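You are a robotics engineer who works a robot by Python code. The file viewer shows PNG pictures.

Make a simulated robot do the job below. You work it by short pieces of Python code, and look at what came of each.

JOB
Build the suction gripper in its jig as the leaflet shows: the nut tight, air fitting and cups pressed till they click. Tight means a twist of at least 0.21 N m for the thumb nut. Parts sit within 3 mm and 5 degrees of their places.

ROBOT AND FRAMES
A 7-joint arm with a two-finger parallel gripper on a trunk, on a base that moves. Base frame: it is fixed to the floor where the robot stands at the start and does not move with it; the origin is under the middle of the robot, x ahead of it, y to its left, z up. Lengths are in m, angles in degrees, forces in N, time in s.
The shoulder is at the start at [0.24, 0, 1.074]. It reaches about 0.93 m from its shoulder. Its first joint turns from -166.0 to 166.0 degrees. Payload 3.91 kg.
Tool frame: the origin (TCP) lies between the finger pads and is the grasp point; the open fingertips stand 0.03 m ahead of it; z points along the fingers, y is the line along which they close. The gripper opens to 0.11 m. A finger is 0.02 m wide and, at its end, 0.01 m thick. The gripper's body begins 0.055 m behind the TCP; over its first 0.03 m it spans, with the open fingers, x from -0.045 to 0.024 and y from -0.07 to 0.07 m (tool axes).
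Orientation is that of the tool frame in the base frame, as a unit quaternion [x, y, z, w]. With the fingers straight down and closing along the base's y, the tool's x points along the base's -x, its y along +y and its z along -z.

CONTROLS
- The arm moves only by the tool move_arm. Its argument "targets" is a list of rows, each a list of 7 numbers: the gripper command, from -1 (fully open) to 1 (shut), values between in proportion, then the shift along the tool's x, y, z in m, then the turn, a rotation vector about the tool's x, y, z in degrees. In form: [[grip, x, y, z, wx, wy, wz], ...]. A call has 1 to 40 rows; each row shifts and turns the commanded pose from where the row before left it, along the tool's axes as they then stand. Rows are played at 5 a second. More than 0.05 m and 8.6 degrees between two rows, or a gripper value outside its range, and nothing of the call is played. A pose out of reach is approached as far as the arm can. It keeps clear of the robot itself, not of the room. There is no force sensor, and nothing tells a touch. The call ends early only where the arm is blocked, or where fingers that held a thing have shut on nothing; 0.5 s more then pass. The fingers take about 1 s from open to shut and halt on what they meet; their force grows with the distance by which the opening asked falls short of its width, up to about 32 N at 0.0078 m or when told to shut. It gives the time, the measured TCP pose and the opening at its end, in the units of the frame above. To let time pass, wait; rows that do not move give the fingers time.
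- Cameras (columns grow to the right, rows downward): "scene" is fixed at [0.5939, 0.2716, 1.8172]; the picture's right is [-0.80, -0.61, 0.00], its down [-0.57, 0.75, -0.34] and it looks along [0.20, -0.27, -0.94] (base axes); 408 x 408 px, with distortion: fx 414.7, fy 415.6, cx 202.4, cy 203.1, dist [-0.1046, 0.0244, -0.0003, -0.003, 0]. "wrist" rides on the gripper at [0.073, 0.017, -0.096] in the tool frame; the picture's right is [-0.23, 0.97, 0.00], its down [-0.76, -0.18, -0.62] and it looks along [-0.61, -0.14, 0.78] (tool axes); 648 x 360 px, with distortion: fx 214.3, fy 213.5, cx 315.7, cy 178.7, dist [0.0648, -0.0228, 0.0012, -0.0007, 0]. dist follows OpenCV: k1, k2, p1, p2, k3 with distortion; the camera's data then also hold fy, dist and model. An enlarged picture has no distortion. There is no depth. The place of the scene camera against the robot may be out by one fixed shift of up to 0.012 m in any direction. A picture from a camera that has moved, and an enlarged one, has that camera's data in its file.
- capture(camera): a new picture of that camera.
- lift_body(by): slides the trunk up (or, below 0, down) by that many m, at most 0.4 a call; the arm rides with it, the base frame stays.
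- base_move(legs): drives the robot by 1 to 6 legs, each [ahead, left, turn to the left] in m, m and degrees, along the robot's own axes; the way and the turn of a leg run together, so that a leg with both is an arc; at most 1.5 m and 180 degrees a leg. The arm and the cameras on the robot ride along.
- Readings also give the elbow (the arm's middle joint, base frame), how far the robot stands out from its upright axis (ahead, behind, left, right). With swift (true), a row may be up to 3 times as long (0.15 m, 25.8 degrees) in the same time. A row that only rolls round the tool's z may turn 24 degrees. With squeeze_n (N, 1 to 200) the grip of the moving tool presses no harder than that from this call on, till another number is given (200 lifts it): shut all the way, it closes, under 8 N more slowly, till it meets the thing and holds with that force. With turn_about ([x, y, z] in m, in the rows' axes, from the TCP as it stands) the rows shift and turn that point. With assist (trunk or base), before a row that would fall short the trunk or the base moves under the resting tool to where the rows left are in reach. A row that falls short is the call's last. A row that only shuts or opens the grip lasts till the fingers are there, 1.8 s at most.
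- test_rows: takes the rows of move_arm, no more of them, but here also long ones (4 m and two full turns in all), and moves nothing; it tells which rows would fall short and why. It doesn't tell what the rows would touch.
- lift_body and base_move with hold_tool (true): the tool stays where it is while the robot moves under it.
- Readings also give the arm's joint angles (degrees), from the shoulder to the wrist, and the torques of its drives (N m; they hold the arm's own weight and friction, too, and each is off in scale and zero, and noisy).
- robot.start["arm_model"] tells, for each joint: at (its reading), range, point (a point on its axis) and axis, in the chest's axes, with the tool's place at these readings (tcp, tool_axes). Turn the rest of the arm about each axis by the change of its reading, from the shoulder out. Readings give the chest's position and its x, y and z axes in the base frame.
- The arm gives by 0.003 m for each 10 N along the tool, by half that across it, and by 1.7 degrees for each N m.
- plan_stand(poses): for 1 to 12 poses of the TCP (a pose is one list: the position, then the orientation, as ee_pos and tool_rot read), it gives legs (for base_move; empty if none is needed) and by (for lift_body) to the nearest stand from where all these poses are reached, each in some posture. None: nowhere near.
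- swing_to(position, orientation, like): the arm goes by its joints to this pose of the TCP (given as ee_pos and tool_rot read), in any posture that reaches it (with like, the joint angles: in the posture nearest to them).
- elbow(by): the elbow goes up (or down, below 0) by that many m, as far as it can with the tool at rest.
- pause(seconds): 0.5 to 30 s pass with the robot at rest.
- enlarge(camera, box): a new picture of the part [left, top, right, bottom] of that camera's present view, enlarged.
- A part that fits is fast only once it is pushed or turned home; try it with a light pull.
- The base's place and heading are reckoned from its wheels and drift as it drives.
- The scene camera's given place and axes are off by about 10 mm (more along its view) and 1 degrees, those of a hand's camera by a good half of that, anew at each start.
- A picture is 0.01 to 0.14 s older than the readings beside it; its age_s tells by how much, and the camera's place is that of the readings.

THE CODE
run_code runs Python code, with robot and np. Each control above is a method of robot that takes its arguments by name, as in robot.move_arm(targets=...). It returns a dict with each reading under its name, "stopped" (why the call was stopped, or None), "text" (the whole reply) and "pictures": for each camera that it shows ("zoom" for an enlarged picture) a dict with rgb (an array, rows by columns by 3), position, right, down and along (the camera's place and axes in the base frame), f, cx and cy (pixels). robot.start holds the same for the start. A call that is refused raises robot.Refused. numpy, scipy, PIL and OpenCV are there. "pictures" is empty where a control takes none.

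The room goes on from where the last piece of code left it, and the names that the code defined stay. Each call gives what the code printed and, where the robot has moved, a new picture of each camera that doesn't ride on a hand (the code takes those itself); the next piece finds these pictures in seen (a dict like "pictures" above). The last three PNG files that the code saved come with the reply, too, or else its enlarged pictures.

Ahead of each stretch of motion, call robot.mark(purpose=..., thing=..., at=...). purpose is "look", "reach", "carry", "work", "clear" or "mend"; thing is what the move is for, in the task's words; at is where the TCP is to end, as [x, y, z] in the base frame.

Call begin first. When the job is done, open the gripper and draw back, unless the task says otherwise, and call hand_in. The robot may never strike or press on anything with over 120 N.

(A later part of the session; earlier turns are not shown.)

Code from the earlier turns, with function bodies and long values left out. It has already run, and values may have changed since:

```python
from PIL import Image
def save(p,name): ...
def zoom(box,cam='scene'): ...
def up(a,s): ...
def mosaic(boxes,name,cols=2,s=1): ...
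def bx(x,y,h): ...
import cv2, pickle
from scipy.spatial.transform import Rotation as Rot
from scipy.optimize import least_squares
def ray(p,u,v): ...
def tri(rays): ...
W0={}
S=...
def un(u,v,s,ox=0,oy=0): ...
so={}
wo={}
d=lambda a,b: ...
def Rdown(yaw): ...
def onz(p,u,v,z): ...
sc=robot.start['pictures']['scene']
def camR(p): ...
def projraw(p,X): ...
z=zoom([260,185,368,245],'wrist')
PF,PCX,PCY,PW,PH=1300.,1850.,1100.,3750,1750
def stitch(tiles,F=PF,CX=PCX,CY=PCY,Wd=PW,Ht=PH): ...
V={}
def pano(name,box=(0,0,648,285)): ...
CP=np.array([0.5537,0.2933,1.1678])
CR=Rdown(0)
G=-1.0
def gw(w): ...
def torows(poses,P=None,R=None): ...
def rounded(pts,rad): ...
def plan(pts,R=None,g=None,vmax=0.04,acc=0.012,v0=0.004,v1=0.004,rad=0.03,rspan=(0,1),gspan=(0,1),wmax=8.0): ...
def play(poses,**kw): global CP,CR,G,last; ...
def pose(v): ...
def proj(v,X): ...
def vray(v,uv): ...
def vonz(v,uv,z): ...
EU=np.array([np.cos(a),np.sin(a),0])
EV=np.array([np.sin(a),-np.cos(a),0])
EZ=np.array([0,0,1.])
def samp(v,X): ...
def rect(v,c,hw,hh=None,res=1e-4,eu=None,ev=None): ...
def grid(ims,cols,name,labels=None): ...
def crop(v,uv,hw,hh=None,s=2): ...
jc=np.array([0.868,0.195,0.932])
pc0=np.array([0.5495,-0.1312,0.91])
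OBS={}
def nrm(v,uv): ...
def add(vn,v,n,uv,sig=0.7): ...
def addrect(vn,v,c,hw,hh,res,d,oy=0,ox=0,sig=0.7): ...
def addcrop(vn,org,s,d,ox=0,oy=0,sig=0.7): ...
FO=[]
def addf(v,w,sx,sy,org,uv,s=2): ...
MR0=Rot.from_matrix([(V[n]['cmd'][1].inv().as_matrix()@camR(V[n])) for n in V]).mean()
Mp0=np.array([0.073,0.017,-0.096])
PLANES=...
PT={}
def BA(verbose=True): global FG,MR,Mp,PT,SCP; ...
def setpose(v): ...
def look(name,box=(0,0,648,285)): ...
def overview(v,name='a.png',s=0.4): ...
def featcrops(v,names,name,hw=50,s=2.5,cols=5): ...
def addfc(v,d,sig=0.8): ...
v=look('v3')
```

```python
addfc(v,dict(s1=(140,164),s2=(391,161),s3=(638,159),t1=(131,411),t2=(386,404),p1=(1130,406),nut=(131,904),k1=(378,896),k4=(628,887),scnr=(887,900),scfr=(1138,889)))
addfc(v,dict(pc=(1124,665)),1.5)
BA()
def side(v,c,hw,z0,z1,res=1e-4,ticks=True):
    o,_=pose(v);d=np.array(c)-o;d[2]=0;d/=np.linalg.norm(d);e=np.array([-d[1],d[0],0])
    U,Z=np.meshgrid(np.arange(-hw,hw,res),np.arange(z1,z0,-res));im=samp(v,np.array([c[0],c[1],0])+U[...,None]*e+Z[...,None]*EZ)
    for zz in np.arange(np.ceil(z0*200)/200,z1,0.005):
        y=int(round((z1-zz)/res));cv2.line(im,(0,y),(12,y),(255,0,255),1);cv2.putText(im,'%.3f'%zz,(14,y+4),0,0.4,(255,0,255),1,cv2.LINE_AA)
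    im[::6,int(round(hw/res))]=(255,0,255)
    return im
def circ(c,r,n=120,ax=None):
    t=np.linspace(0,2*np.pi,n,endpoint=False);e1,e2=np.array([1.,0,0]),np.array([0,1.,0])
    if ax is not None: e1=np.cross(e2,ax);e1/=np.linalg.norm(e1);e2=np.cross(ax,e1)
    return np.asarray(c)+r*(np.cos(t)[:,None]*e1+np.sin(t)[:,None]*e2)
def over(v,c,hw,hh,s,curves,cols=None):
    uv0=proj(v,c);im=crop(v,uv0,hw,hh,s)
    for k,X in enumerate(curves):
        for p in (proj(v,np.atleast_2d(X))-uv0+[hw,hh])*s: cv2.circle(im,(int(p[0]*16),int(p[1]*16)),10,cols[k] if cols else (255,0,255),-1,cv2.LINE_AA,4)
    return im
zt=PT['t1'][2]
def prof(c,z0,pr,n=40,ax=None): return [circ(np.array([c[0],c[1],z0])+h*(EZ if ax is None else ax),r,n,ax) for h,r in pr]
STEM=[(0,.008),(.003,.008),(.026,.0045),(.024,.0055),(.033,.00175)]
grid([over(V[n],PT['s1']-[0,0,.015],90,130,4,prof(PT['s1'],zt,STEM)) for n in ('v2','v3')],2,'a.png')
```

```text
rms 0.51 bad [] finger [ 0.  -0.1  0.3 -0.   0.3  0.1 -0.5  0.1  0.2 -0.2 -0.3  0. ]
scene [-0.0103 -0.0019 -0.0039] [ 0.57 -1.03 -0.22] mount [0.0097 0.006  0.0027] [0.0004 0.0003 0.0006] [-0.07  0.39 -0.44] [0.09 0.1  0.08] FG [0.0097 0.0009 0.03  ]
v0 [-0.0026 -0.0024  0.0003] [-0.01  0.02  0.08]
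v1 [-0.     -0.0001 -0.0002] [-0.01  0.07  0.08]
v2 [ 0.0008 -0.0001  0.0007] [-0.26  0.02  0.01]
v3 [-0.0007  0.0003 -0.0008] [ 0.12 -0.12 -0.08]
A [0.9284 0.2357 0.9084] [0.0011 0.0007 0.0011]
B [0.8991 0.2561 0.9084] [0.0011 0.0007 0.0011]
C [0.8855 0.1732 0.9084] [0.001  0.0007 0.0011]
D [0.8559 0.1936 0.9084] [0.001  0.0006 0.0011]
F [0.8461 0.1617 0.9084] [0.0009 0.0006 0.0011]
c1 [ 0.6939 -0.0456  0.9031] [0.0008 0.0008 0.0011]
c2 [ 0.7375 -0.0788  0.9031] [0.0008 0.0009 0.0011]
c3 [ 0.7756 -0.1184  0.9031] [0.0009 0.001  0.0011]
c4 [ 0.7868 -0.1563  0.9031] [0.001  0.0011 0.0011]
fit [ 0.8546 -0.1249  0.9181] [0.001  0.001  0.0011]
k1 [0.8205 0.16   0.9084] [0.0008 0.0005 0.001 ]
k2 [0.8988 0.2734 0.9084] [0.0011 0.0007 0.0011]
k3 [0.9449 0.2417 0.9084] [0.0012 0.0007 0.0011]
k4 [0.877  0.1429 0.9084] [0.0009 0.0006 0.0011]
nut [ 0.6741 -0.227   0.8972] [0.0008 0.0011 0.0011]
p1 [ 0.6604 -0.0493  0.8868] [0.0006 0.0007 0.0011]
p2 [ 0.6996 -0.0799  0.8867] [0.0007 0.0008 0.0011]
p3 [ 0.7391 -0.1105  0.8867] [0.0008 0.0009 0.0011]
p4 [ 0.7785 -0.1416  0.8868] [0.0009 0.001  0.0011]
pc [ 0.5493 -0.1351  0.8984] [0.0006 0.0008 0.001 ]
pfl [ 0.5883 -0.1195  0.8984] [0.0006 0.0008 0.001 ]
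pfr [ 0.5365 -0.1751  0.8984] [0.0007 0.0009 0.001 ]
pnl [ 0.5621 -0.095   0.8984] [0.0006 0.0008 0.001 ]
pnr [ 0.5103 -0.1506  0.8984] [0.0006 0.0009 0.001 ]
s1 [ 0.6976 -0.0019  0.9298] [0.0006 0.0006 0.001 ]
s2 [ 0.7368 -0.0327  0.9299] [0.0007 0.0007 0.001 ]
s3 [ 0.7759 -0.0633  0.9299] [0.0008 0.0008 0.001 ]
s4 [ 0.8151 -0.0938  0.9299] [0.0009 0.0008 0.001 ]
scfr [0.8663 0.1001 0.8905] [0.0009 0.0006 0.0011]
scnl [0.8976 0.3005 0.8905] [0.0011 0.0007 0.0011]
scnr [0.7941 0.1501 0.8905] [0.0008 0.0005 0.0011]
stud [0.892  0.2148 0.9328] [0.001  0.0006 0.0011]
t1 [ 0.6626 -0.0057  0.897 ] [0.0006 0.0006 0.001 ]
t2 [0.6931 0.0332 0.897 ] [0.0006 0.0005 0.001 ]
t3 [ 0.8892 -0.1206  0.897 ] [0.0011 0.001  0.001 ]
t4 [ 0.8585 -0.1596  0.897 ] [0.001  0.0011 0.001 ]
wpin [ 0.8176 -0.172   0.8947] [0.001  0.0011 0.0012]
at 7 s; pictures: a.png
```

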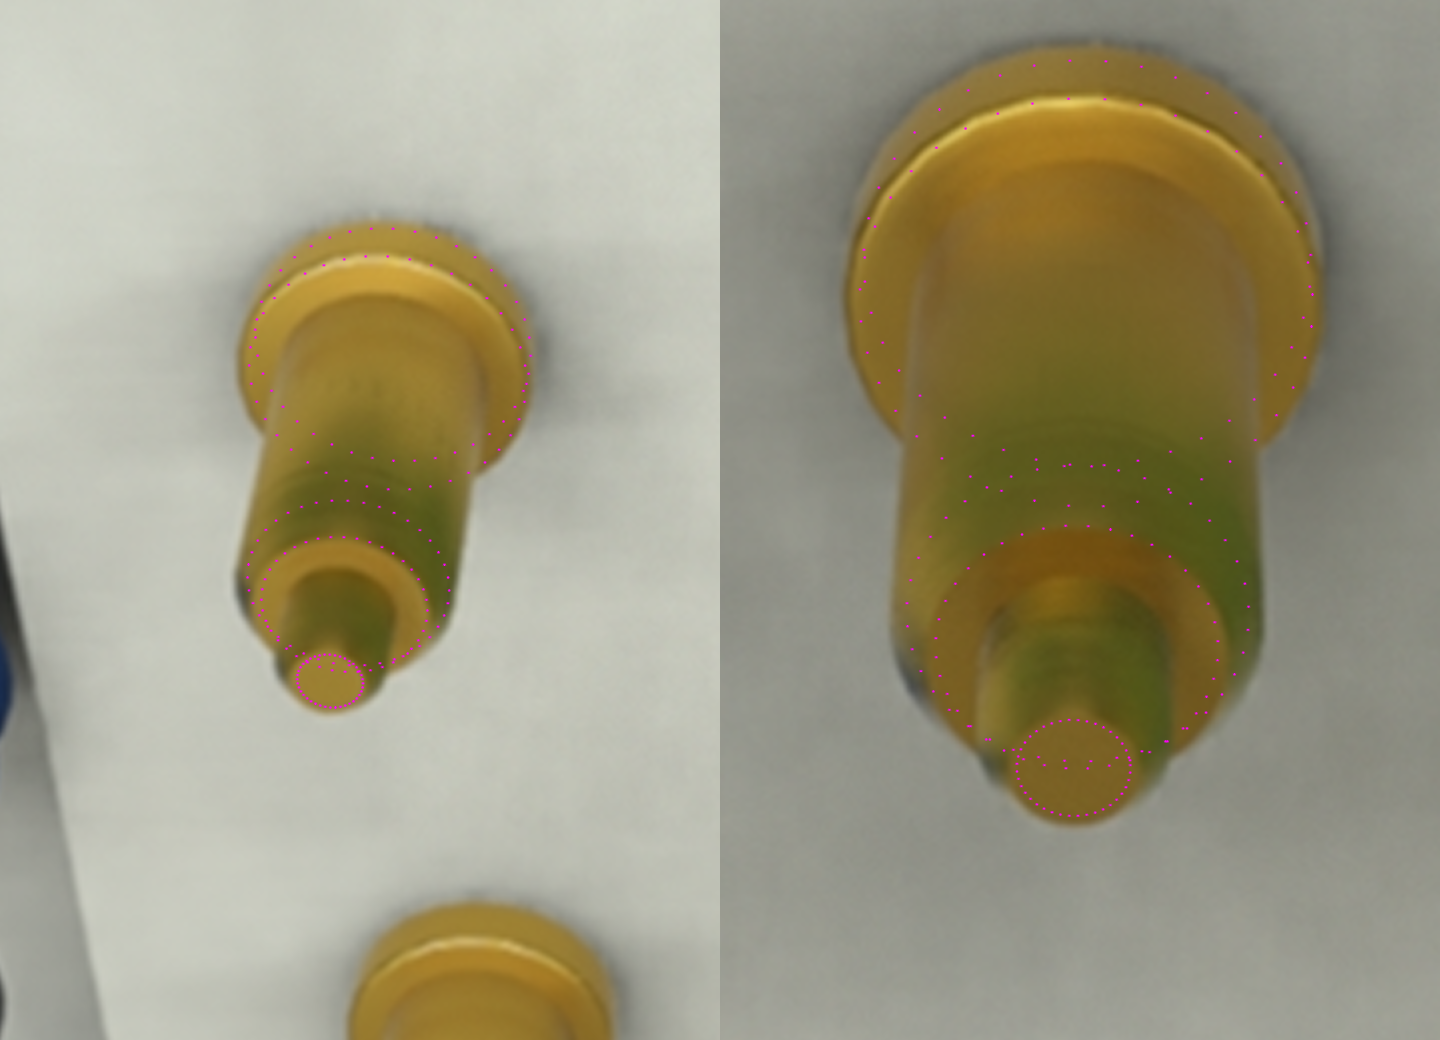

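```python
AM=robot.start['arm_model']
def FK(q):
    R=Rot.identity();t=np.zeros(3)
    for a0,p,ax,qq in zip(AM['at'],AM['point'],AM['axis'],q):
        ax=np.array(ax)/np.linalg.norm(ax);Rj=Rot.from_rotvec(ax*np.radians(qq-a0));tj=np.array(p)-Rj.apply(p)
        t=t+R.apply(tj);R=R*Rj
    return R.apply(AM['tcp'])+t,R*Rot.from_matrix(np.array(AM['tool_axes']).T)
CH=V['v1']['cmd'][0]-FK(V['v1']['read']['joint angles'])[0]
def fkdev(rd,cmd):
    p,R=FK(rd['joint angles']);dz=0.094-rd['trunk travel left (down, up)'][1];return (p+CH+[0,0,dz]-cmd[0]).round(4),(R*cmd[1].inv()).as_rotvec(degrees=True).round(2)
for n in ('v1','v2','v3'): print(n,fkdev(V[n]['read'],V[n]['cmd']))
robot.mark(purpose='reach',thing='first cup stem',at=[0.698,-0.002,0.935])
ps=plan([[0.6982,-0.0022,0.935]],vmax=0.02)
ps.append((1.0,ps[-1][1],ps[-1][2]))
r=play(ps,squeeze_n=20);print(fkdev(r,(CP,CR)))
v=look('v4',(100,40,648,285));overview(v)
featcrops(v,['s1','s2','t1','t2','p1','p2','nut','k1','scnr','scfr'],'b.png')
```

```text
v1 (array([ 0.,  0., -0.]), array([ 0.06, -0.08,  0.04]))
v2 (array([ 0.0011, -0.0004,  0.0009]), array([-0.2 , -0.01, -0.09]))
v3 (array([-0.0003, -0.0007, -0.0007]), array([ 0.11, -0.23, -0.2 ]))
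rows 4 t 9.3 stopped None 
 cmd [ 0.6982 -0.0022  0.935 ] read-cmd [-0.0001 -0.0008  0.0002] rot [ 0.04 -0.25 -0.11] w 0.0106 
 q [83.5, 95.7, -81.4, 128.3, -80.2, 92.9, -98.5] tau [1.75, 17.27, 12.34, -1.37, 0.01, -0.22, 0.02] trunk [-0.589, 0.094]
(array([ 0.    ,  0.0002, -0.0003]), array([ 0.18, -0.19, -0.01]))
at 9 s; pictures: scene, a.png, b.png
```

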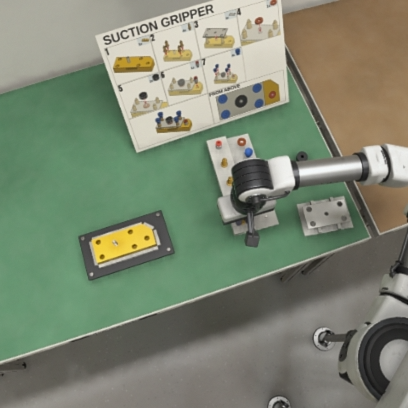

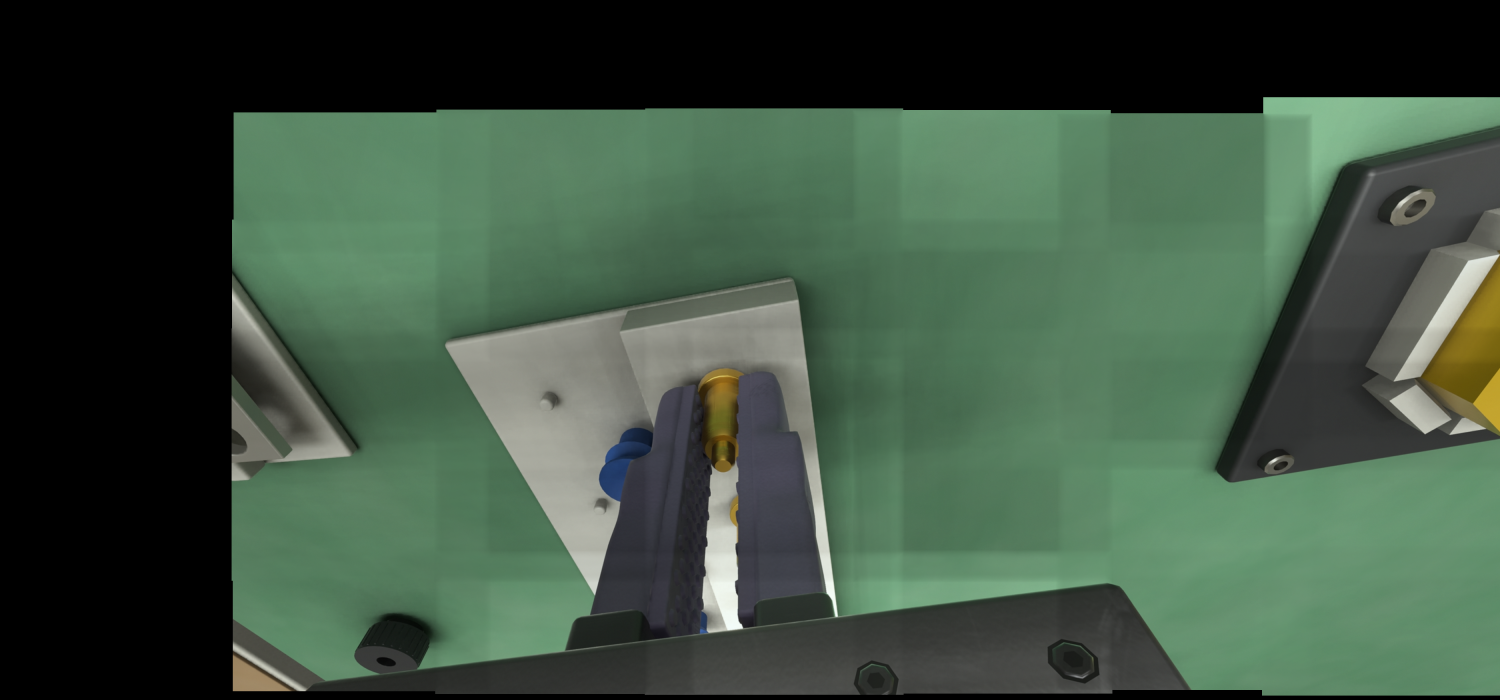

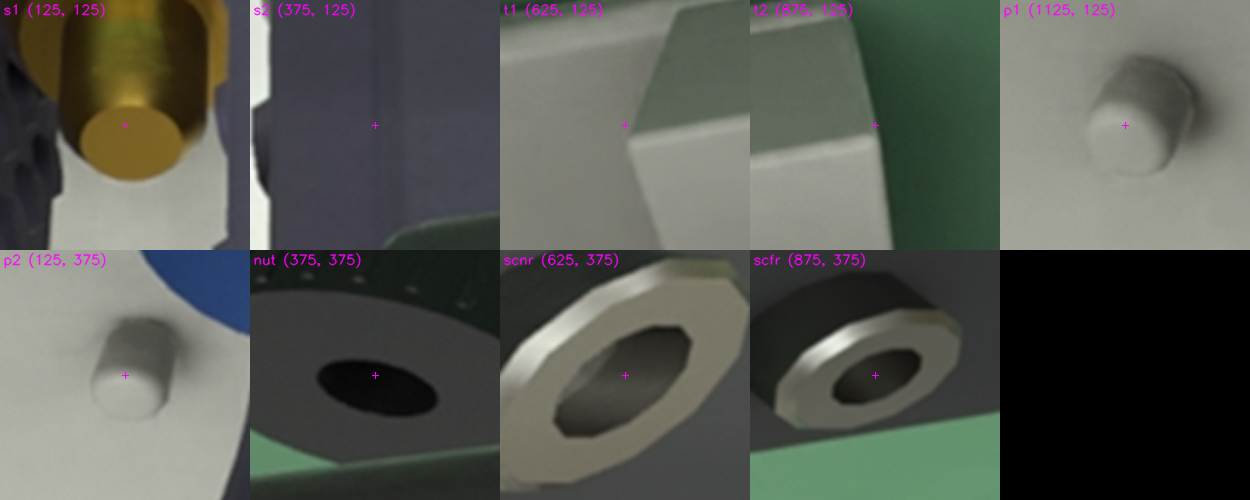

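```python
addfc(v,dict(t1=(628,138),t2=(876,135),p1=(1124,141),p2=(127,395),nut=(378,388),scnr=(623,382),scfr=(877,376)))
robot.mark(purpose='carry',thing='first cup stem',at=[0.9284,0.2357,0.946])
r=play(plan([[CP[0],CP[1],1.0],[0.9284,0.2357,1.0],[0.9284,0.2357,0.968]],rad=0.03));print(fkdev(r,(CP,CR)))
v=look('v5');overview(v)
featcrops(v,['k1','k2','k3','k4','stud','scnr','scfr','scnl','t1','t2','t3','s2','s3','s4','fit'],'b.png')
grid([crop(v,(1800,850),250,250,2)],1,'c.png')
```

```text
rows 13 t 12.4 stopped None 
 cmd [0.9284 0.2357 0.968 ] read-cmd [-0.0012 -0.0005  0.0012] rot [ 0.04 -0.25 -0.11] w 0.0106 
 q [28.5, 101.4, -88.7, 78.5, -79.1, 93.2, -93.4] tau [2.25, 25.27, 13.94, -1.73, 0.14, -0.17, -0.07] trunk [-0.589, 0.094]
(array([ 0.0002, -0.0004,  0.0004]), array([ 0.22, -0.21, -0.15]))
at 12 s; pictures: scene, a.png, b.png, c.png
```

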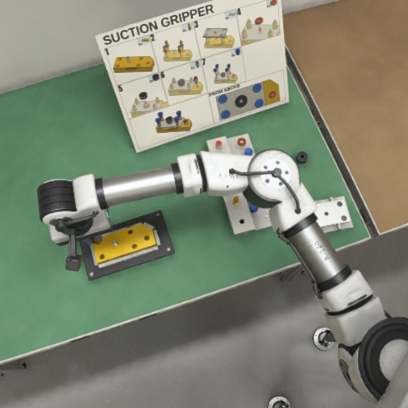

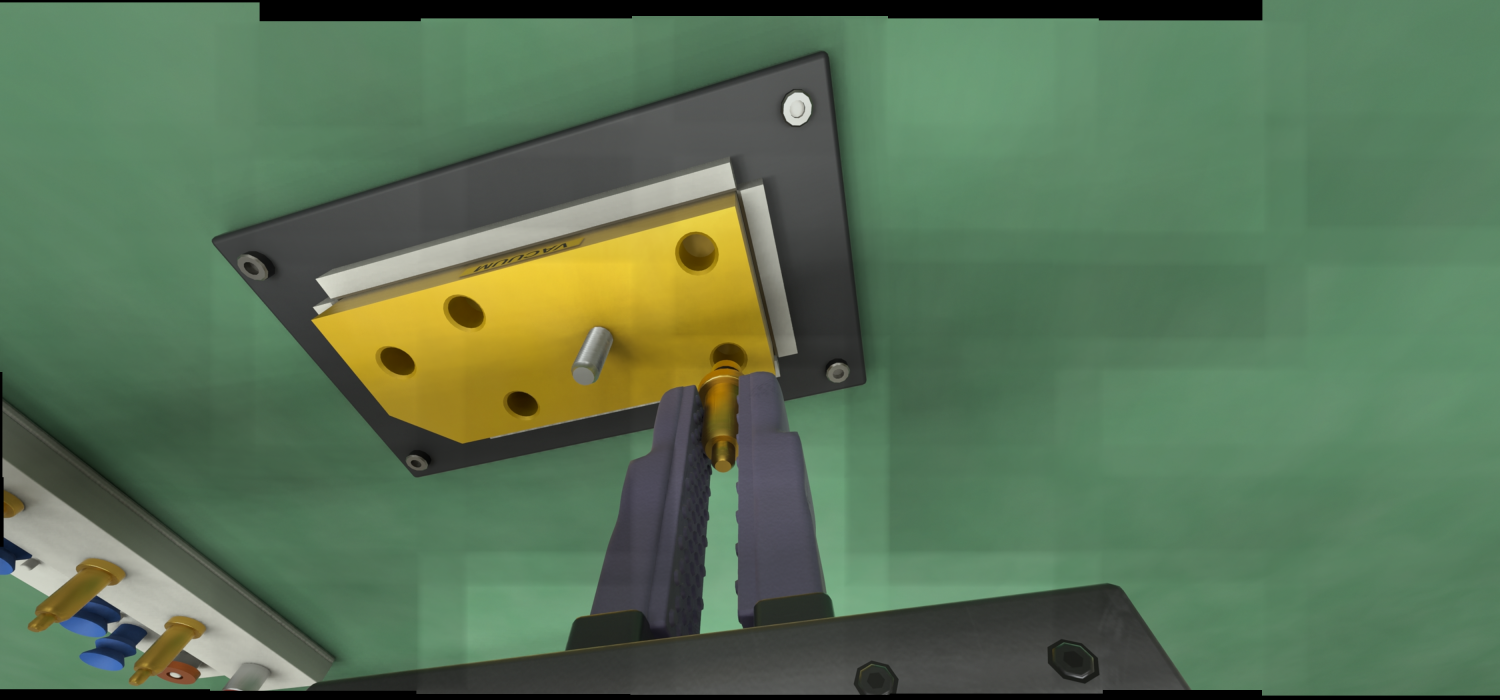

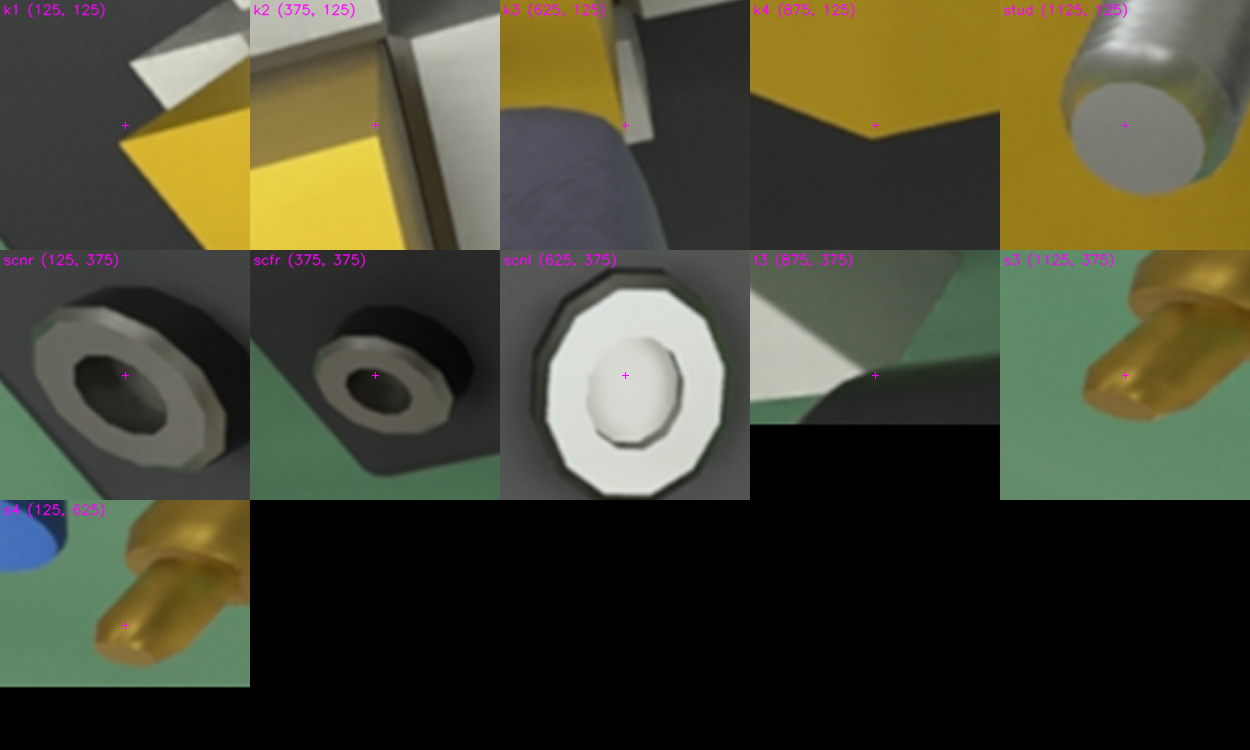

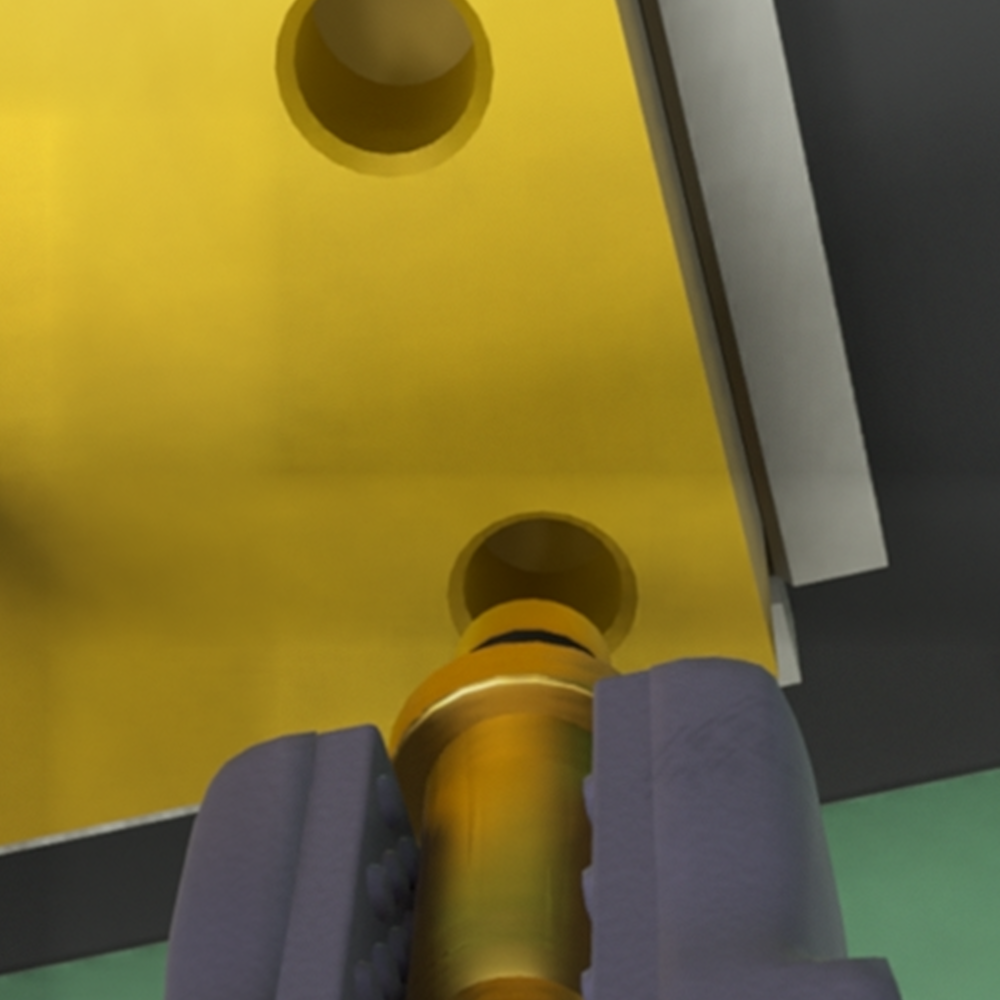

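```python
addfc(v,dict(k1=(119,144),k2=(378,135),k4=(873,140),stud=(1137,138),scnr=(121,395),scfr=(379,391),scnl=(635,392),s3=(1118,406),s4=(125,653)))
addf(v,.0106,1,-1,(1550,600),(379,724));addf(v,.0106,1,1,(1550,600),(594,680))
BA(False)
from scipy.ndimage import gaussian_filter1d as gf
def fitcirc(v,c,r,win=0.0005,arc=None,fixr=False,sign=0,it=2,show=False):
    c=np.array(c,float)
    o,_=pose(v);a0=np.arctan2(o[1]-c[1],o[0]-c[0])   # angle 0 faces the camera
    th=np.radians(np.arange(0,360,3.) if arc is None else np.concatenate([np.arange(a,b,3.) for a,b in arc]))+a0
    D=np.stack([np.cos(th),np.sin(th),0*th],1);T=np.stack([-np.sin(th),np.cos(th),0*th],1)
    for k in range(it):
        rr=r+np.linspace(-win-3e-4,win+3e-4,81);X=c+rr[None,:,None]*D[:,None]
        im=np.mean([samp(v,X+d*T[:,None]).astype(float) for d in(-1.5e-4,0,1.5e-4)],0)
        g=gf(im,8e-5/(rr[1]-rr[0]),axis=1,order=1);m=np.linalg.norm(g,axis=2)
        if sign: m=m*(g.sum(2)*sign>0)
        m[:,abs(rr-r)>win]=0;j=m.argmax(1);P=c+rr[j][:,None]*D;wt=np.sqrt(np.minimum(m.max(1)/np.median(m.max(1)),1))
        f=lambda x:wt*(np.linalg.norm(P[:,:2]-x[:2],axis=1)-(r if fixr else x[2]))
        s=least_squares(f,[c[0],c[1],r],loss='cauchy',f_scale=8e-5,x_scale=1e-3,xtol=1e-12,ftol=1e-12,gtol=1e-15);c[:2]=s.x[:2];r=r if fixr else s.x[2];win=max(win*.6,3e-4)
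    return c,r,float(np.mean(abs(s.fun)<1.5e-4))
H={}
for n in 'ABCDF':
    c,rr,q=fitcirc(v,PT[n],0.00625,0.0004,arc=[(-100,100)] if n=='A' else None);H[n]=(c,rr);print(n,(c-PT[n]).round(4),round(rr,5),q)
grid([over(v,H[n][0],70,70,3,[circ(*H[n],30)]) for n in H],3,'a.png')
```

```text
rms 0.53 bad [] finger [ 0.1  0.3  0.3  0.1  0.3 -0.1 -0.2  0.4  0.3 -0.3 -0.2 -0.1 -0.4 -0.8 -0.1  0.4]
scene [-0.012  -0.0014 -0.0037] [ 0.53 -1.15 -0.19] mount [0.0098 0.0058 0.0028] [0.0002 0.0002 0.0004] [-0.16  0.34 -0.45] [0.07 0.07 0.06] FG [0.0097 0.0009 0.03  ]
v0 [-0.0027 -0.0026  0.0003] [-0.08  0.    0.1 ]
v1 [-0.0001 -0.0001 -0.0001] [-0.09  0.05  0.1 ]
v2 [ 0.001  -0.0002  0.0009] [-0.32  0.03  0.02]
v3 [-0.0004  0.0002 -0.0007] [ 0.09 -0.1  -0.05]
v4 [ 0.      0.0001 -0.0003] [ 0.07 -0.04 -0.06]
v5 [-0.0002 -0.     -0.0001] [ 0.17 -0.08 -0.08]
A [-0.      0.0001  0.    ] 0.00632 1.0
B [-0.0002  0.      0.    ] 0.00633 1.0
C [-0.0003  0.0001  0.    ] 0.00623 0.8583333333333333
D [-0.      0.0001  0.    ] 0.00632 0.85
F [-0.0002  0.0001  0.    ] 0.00628 0.8916666666666667
at 12 s; pictures: a.png
```

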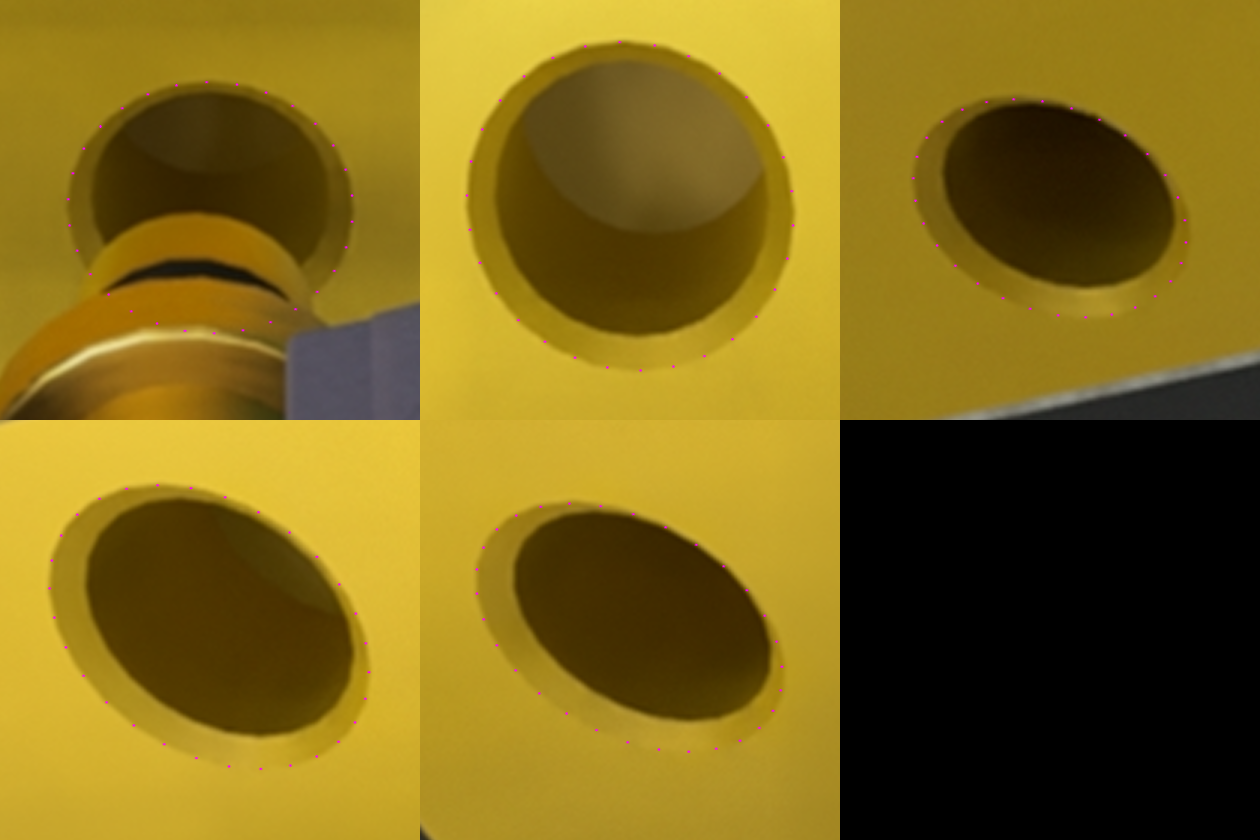

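```python
for n in H: add('v5',v,n,proj(v,H[n][0]),0.5)
for n in 'FDCB': OBS.pop(('v0',n),None)
BA()
def toolpose(v):
    Rt=v['R']@MR.T;return v['o']-Rt@Mp,Rt
def intool(v,X):
    p,Rt=toolpose(v);return (np.asarray(X)-p)@Rt
def fromtool(v,x):
    p,Rt=toolpose(v);return p+np.asarray(x)@Rt.T
zt=PT['t1'][2];zb=PT['A'][2]
d=lambda a,b:np.linalg.norm(PT[a]-PT[b])
print(d('A','C'),d('B','D'),d('A','B'),d('C','D'),d('s1','s4'),PT['s1'][2]-zt)
tip=intool(V['v4'],PT['s1']);fl=intool(V['v4'],[*PT['s1'][:2],zt]);print(tip,fl)
for x in (V['v4'],v):
    c1,r1,q1=fitcirc(x,fromtool(x,tip),0.002,0.0005);c2,r2,q2=fitcirc(x,fromtool(x,fl),0.0085,0.0005,arc=[(-35,75)],fixr=True)
    print(intool(x,c1),r1,q1,intool(x,c2),q2)
c3,r3,q3=fitcirc(v,c2-[0,0,.012],0.005,0.001,arc=[(-65,65)]);print(intool(v,c3),r3,q3)
print('vs hole',c1-PT['A'],c2-PT['A'],c3-PT['A'])
grid([over(v,c2+[0,0,.012],120,170,3,[circ(c1,r1,30),circ(c2,r2,60),circ(c3,r3,40)])],1,'a.png')
```

```text
rms 0.53 bad [] finger [ 0.1  0.3  0.3  0.1  0.3 -0.1 -0.2  0.4  0.3 -0.3 -0.2 -0.1 -0.4 -0.8 -0.1  0.4]
scene [-0.0122 -0.0011 -0.0038] [ 0.51 -1.16 -0.18] mount [0.0098 0.0058 0.0028] [0.0002 0.0002 0.0004] [-0.16  0.34 -0.45] [0.07 0.07 0.06] FG [0.0097 0.0009 0.03  ]
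v0 [-0.0027 -0.0026  0.0004] [-0.08 -0.    0.09]
v1 [-0.0001 -0.0001 -0.0001] [-0.09  0.05  0.1 ]
v2 [ 0.001  -0.0002  0.0009] [-0.32  0.03  0.02]
v3 [-0.0004  0.0002 -0.0007] [ 0.09 -0.1  -0.05]
v4 [ 0.      0.0001 -0.0003] [ 0.07 -0.04 -0.06]
v5 [-0.0002 -0.     -0.0001] [ 0.17 -0.08 -0.08]
A [0.9289 0.2358 0.9088] [0.0005 0.0004 0.0006]
B [0.8993 0.2562 0.9088] [0.0005 0.0004 0.0006]
C [0.8857 0.1733 0.9088] [0.0004 0.0004 0.0006]
D [0.8562 0.1938 0.9088] [0.0004 0.0003 0.0006]
F [0.8463 0.1617 0.9088] [0.0004 0.0004 0.0006]
c1 [ 0.6943 -0.0458  0.9032] [0.0005 0.0006 0.0008]
c2 [ 0.738  -0.0791  0.9032] [0.0006 0.0007 0.0008]
c3 [ 0.7762 -0.1187  0.9032] [0.0006 0.0008 0.0008]
c4 [ 0.7874 -0.1566  0.9032] [0.0007 0.0008 0.0008]
fit [ 0.8553 -0.1252  0.9183] [0.0006 0.0007 0.0008]
k1 [0.8208 0.1599 0.9088] [0.0004 0.0003 0.0006]
k2 [0.8991 0.2734 0.9088] [0.0005 0.0004 0.0006]
k3 [0.9453 0.2418 0.9088] [0.0006 0.0004 0.0006]
k4 [0.8772 0.1429 0.9088] [0.0004 0.0004 0.0006]
nut [ 0.6746 -0.2275  0.897 ] [0.0005 0.0008 0.0007]
p1 [ 0.6608 -0.0493  0.8871] [0.0003 0.0005 0.0007]
p2 [ 0.7003 -0.0802  0.8871] [0.0004 0.0006 0.0007]
p3 [ 0.7396 -0.1106  0.8871] [0.0005 0.0006 0.0007]
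p4 [ 0.779  -0.1417  0.8871] [0.0005 0.0007 0.0007]
pc [ 0.5497 -0.1354  0.8983] [0.0004 0.0006 0.0007]
pfl [ 0.5888 -0.1198  0.8983] [0.0004 0.0006 0.0007]
pfr [ 0.5369 -0.1754  0.8983] [0.0005 0.0007 0.0007]
pnl [ 0.5626 -0.0953  0.8983] [0.0004 0.0005 0.0007]
pnr [ 0.5107 -0.1509  0.8983] [0.0005 0.0006 0.0007]
s1 [ 0.698 -0.002  0.93 ] [0.0003 0.0004 0.0006]
s2 [ 0.7373 -0.0329  0.93  ] [0.0004 0.0004 0.0006]
s3 [ 0.7764 -0.0635  0.93  ] [0.0004 0.0005 0.0006]
s4 [ 0.8158 -0.0941  0.93  ] [0.0004 0.0005 0.0006]
scfr [0.8669 0.1001 0.8907] [0.0004 0.0004 0.0006]
scnl [0.8983 0.3006 0.8906] [0.0005 0.0004 0.0006]
scnr [0.7945 0.1501 0.8907] [0.0004 0.0003 0.0006]
stud [0.8925 0.2149 0.933 ] [0.0005 0.0004 0.0006]
t1 [ 0.663  -0.0058  0.8971] [0.0003 0.0004 0.0007]
t2 [0.6935 0.0331 0.8971] [0.0003 0.0003 0.0007]
t3 [ 0.89   -0.121   0.8971] [0.0007 0.0007 0.0007]
t4 [ 0.8593 -0.16    0.8971] [0.0006 0.0007 0.0007]
wpin [ 0.8183 -0.1724  0.8948] [0.0006 0.0008 0.0008]
0.07596444491503078 0.07587958222159748 0.03591064167087468 0.03593779313490947 0.14950562181154056 0.032920631390956356
[ 0.00022983 -0.00010321  0.00475485] [ 0.00022312 -0.00014692  0.03767545]
[ 0.00003182 -0.00007237  0.00475485] 0.002036778019237582 0.9166666666666666 [0.00026231 0.00000203 0.03767565] 1.0
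[-0.00002187 -0.0000908   0.00475475] 0.00202431462492676 0.9166666666666666 [0.00022684 0.00005546 0.03767609] 0.972972972972973
[-0.00022276 -0.00013852  0.04967529] 0.005021507154262462 1.0
vs hole [-0.00071607 -0.0001757   0.05438746] [-0.00078434  0.00018382  0.02146689] [-0.0005182  -0.00020314  0.00946689]
at 12 s; pictures: a.png
```

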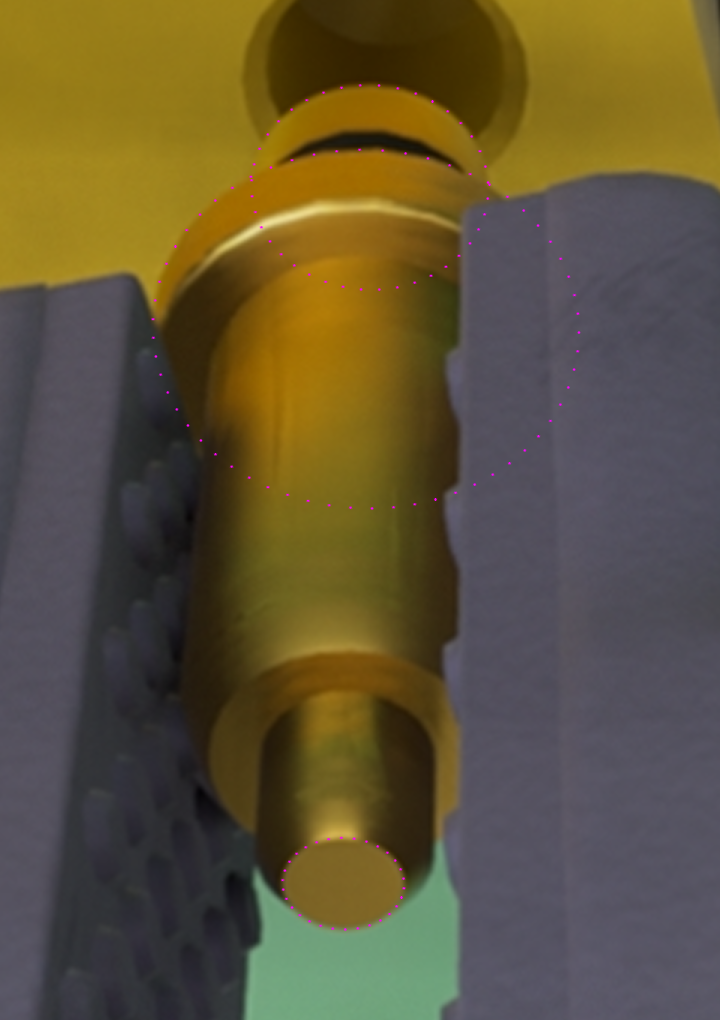

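```python
tg=CP+[0.0007,0,-0.0222]
robot.mark(purpose='carry',thing='first cup stem',at=tg.tolist())
r=play(plan([[tg[0],tg[1],CP[2]-0.005],tg],vmax=0.007,rad=0.002));print(fkdev(r,(CP,CR)))
v=look('v6',(100,30,420,240))
CIR={n:0.00632 for n in 'ABCDF'};CIR.update(stud=0.0029)
def locate(v,names,win=0.0012,arcs={},rot=0.002,verbose=True):
    # refine the view's pose from known horizontal circles
    P,Rc=v['cmd']
    def pz(x):
        Rt=(Rot.from_rotvec(x[3:])*Rc).as_matrix();return P+x[:3]+Rt@Mp,Rt@MR
    # coarse search on edge strength
    gi=v['rgb']
    def score(dx):
        s=0
        for n in names:
            a=samp(v,np.array([circ(PT[n]+dx,CIR[n]+e,60) for e in(-1.5e-4,1.5e-4)])).astype(float);s+=np.minimum(np.linalg.norm(a[0]-a[1],axis=1),20).mean()
            if n in 'ABCDF':
                a=samp(v,np.array([circ(PT[n]+dx-[0,0,.001],0.0053+e,60) for e in(-1.5e-4,1.5e-4)])).astype(float);s+=np.minimum(np.linalg.norm(a[0]-a[1],axis=1),40).mean()
        return s
    g=np.arange(-win*2,win*2+1e-5,2e-4);best=max((score(np.array([a,b,0])),a,b) for a in g for b in g);v['o']=v['o']-[best[1],best[2],0]
    for it in range(2):
        ob={}
        for n in names:
            c,rr,q=fitcirc(v,PT[n],CIR[n],0.0005 if it==0 else 0.0003,arc=arcs.get(n))
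            if q>0.55: ob[n]=proj(v,c)
        def f(x):
            t=dict(v);t['o'],t['R']=pz(x)
            return np.r_[np.concatenate([(proj(t,PT[n])-ob[n])/0.6 for n in ob]),x[:3]/0.001,x[3:]/rot]
        s=least_squares(f,np.zeros(6),x_scale=1e-3,loss='soft_l1');v['o'],v['R']=pz(s.x)
    v['ob']=ob
    if verbose: print('located with',list(ob),'dev',(s.x[:3]*1e3).round(2),np.degrees(s.x[3:]).round(2),'res',(s.fun[:-6]*.6).round(1))
    return s.x
for n,r0 in dict(stud=.003,scnl=.002,scnr=.002,scfr=.002).items():
    c,rr,q=fitcirc(V['v5'],PT[n],r0,0.0005);print(n,c-PT[n],rr,q);CIR[n]=rr
locate(v,['B','C','D','F','stud','scnl'])
def stem_in_hand(v,hole,ztip=None):
    t=tip.copy();f_=fl.copy()
    if ztip is not None: f_[2]+=ztip-t[2];t[2]=ztip
    c1,r1,q1=fitcirc(v,fromtool(v,t),0.00203,0.0009,it=3);dx=intool(v,c1)-t
    c2,r2,q2=fitcirc(v,fromtool(v,f_+dx),0.0085,0.0006,arc=[(-35,75)],fixr=True)
    print('tip in tool',(intool(v,c1)*1e3).round(2),round(r1*1e3,2),round(q1,2),'flange',(intool(v,c2)*1e3).round(2),round(q2,2),'\nvs hole tip',((c1-PT[hole])*1e3).round(2),'flange',((c2-PT[hole])*1e3).round(2))
    grid([over(v,c2+[0,0,.005],200,200,2,[circ(c1,r1,30),circ(c2,r2,60),circ(PT[hole],.00632,40)],[(255,0,255)]*2+[(0,255,255)])],1,'a.png')
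    return c1,c2
stem_in_hand(v,'A')
```

```text
rows 4 t 13.4 stopped None 
 cmd [0.9291 0.2357 0.9458] read-cmd [-0.0009 -0.0002  0.0028] rot [ 0.04 -0.25 -0.11] w 0.0106 
 q [28.6, 99.8, -90.0, 79.3, -80.5, 91.6, -93.0] tau [0.52, 24.95, 12.85, -1.14, 0.44, -0.19, 0.0] trunk [-0.589, 0.094]
(array([-0.    , -0.0002,  0.0005]), array([ 0.08, -0.23, -0.17]))
stud [ 0.00003349 -0.00002237  0.        ] 0.0030059390370904787 0.9833333333333333
scnl [ 0.00006403 -0.00006652  0.        ] 0.0021568024957540773 1.0
scnr [-0.00003808 -0.00003946  0.        ] 0.0021221422760876055 1.0
scfr [-0.0000055   0.00001602  0.        ] 0.0020912437487944032 1.0
located with ['B', 'C', 'D', 'F', 'stud', 'scnl'] dev [-0.56  0.13  0.87] [ 0.22 -0.08 -0.09] res [-0.   1.6 -0.8  0.1  0.8 -0.1  0.1 -0.3 -0.1  0.   0.  -0.5]
tip in tool [-0.03 -0.1   4.75] 2.03 0.93 flange [ 0.21 -0.03 37.68] 1.0 
vs hole tip [-0.33 -0.05 33.12] flange [-0.44  0.27  0.2 ]
at 13 s; pictures: scene, a.png
```

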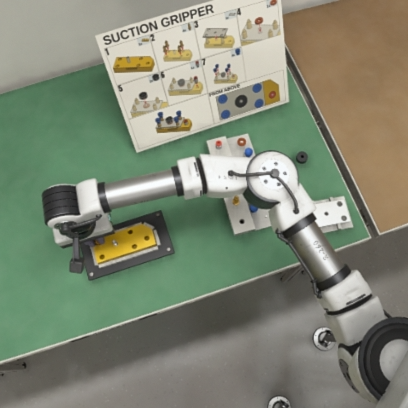

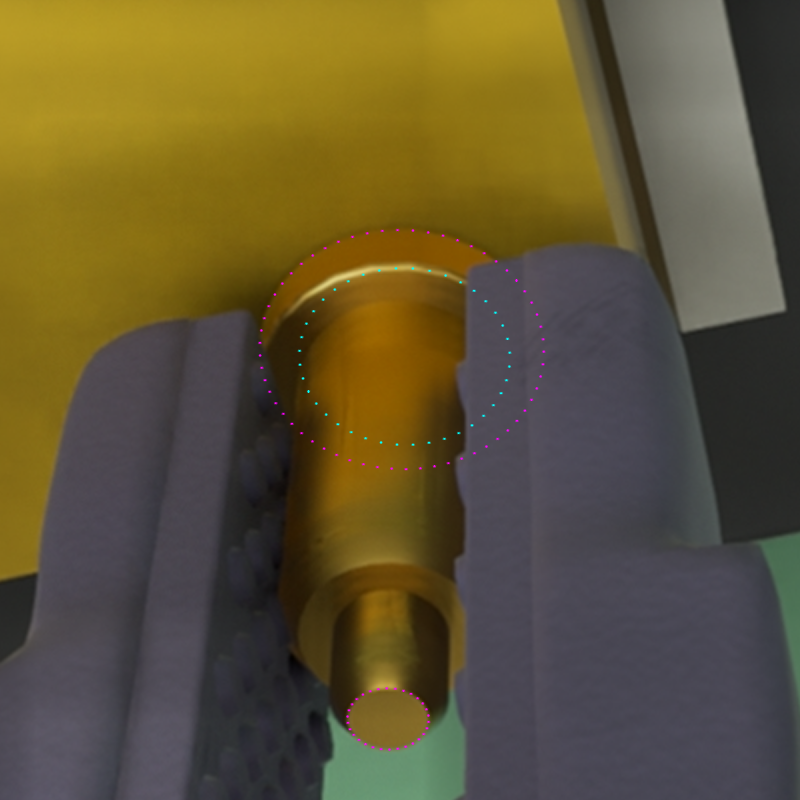

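```python
def hold(g,n=1): return [(g,CP.copy(),CR)]*n
def release(w,thing,zup,**kw):
    global G
    robot.mark(purpose='clear',thing=thing,at=[float(CP[0]),float(CP[1]),zup])
    return play(hold(gw(w)),**kw)
def fetch(p,z,zup,thing,R=None,sq=20,g=None,close=True,rad=0.02,zup2=None):
    robot.mark(purpose='reach',thing=thing,at=[float(p[0]),float(p[1]),z])
    ps=plan([[CP[0],CP[1],zup],[p[0],p[1],zup2 or zup],[p[0],p[1],z]],R,g,rad=rad,rspan=(.15,.8),gspan=(.2,.7))
    if close: ps.append((1.0,ps[-1][1],ps[-1][2]))
    r=play(ps,squeeze_n=sq);print(fkdev(r,(CP,CR)));return r
release(0.028,'first cup stem',0.998)
fetch(PT['s2'],0.935,0.998,'second cup stem',zup2=0.988)
v=look('g2',(245,130,355,200))
c1,c2=stem_in_hand(v,'s2')
```

```text
rows 1 t 14.2 stopped None 
 cmd [0.9291 0.2357 0.9458] read-cmd [-0.0018  0.001   0.0008] rot [ 0.04 -0.25 -0.11] w 0.028 
 q [28.6, 99.8, -90.1, 79.4, -80.5, 91.5, -93.0] tau [1.77, 24.69, 13.71, -1.56, 0.02, -0.19, -0.02] trunk [-0.589, 0.094]
rows 15 t 18.5 stopped None 
 cmd [ 0.7373 -0.0329  0.935 ] read-cmd [-0.0004  0.001   0.0018] rot [-0.14 -0.07 -0.11] w 0.0108 
 q [81.1, 96.4, -83.1, 119.4, -81.1, 92.8, -105.0] tau [1.32, 18.72, 13.29, -0.93, 0.01, -0.14, 0.03] trunk [-0.589, 0.094]
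(array([0.0002, 0.0008, 0.0003]), array([-0.04, -0.06, -0.11]))
tip in tool [-0.3   0.1   4.75] 2.01 0.91 flange [-0.25  0.09 37.68] 1.0 
vs hole tip [ 0.3  -0.1   0.24] flange [  0.26  -0.08 -32.68]
at 19 s; pictures: scene, a.png
```

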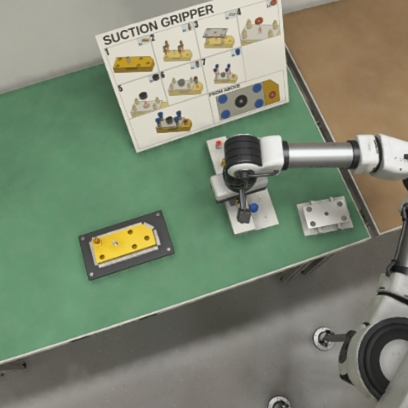

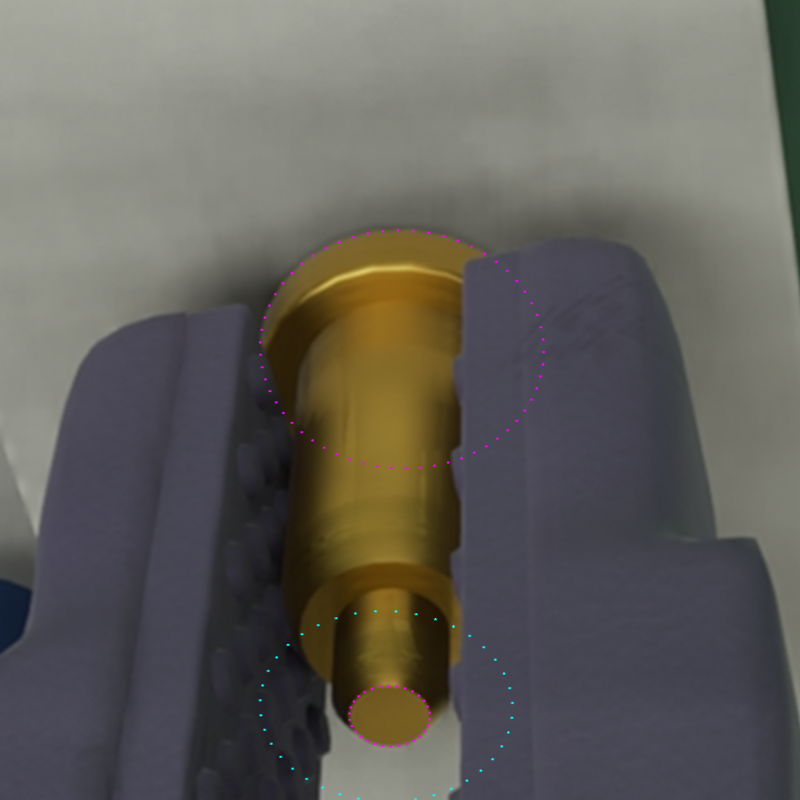

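```python
v=look('g2',(60,60,420,285))
featcrops(v,['t1','t2','p1','p2','nut'],'b.png')
def carry(p,z,zup,thing,zend,R=None,rad=0.03,off=(0,0)):
    x,y=p[0]+off[0],p[1]+off[1]
    robot.mark(purpose='carry',thing=thing,at=[float(x),float(y),zend])
    r=play(plan([[CP[0],CP[1],zup],[x,y,zup],[x,y,z]],R,rad=rad,rspan=(.15,.85)));print(fkdev(r,(CP,CR)));return r
carry(PT['B'],0.964,1.0,'second cup stem',0.946,off=(0.0002,0))
v=look('h2',(100,50,440,240))
locate(v,['C','D','F','stud','scnl','scnr'])
c1,c2=stem_in_hand(v,'B',0.005)
overview(v,'c.png')
```

```text
rows 13 t 21.5 stopped None 
 cmd [0.8995 0.2562 0.964 ] read-cmd [-0.0002  0.0014  0.0007] rot [-0.14 -0.07 -0.11] w 0.0108 
 q [28.9, 102.1, -89.0, 84.8, -78.1, 92.2, -87.7] tau [1.65, 23.9, 14.17, -2.25, 0.02, -0.14, -0.02] trunk [-0.589, 0.094]
(array([-0.0001,  0.0008,  0.0001]), array([-0.15,  0.03, -0.09]))
located with ['C', 'D', 'F', 'stud', 'scnl', 'scnr'] dev [-0.77  1.21  0.57] [-0.01  0.03  0.06] res [-0.9  0.2  1.2  0.2 -0.2 -0.   0.5  1.  -0.6 -0.8  0.1 -0.6]
tip in tool [-0.77 -0.    5.  ] 2.15 0.69 flange [-0.39  0.14 37.92] 0.89 
vs hole tip [ 0.05  0.75 50.77] flange [-0.19  1.08 17.85]
at 22 s; pictures: scene, b.png, a.png, c.png
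```

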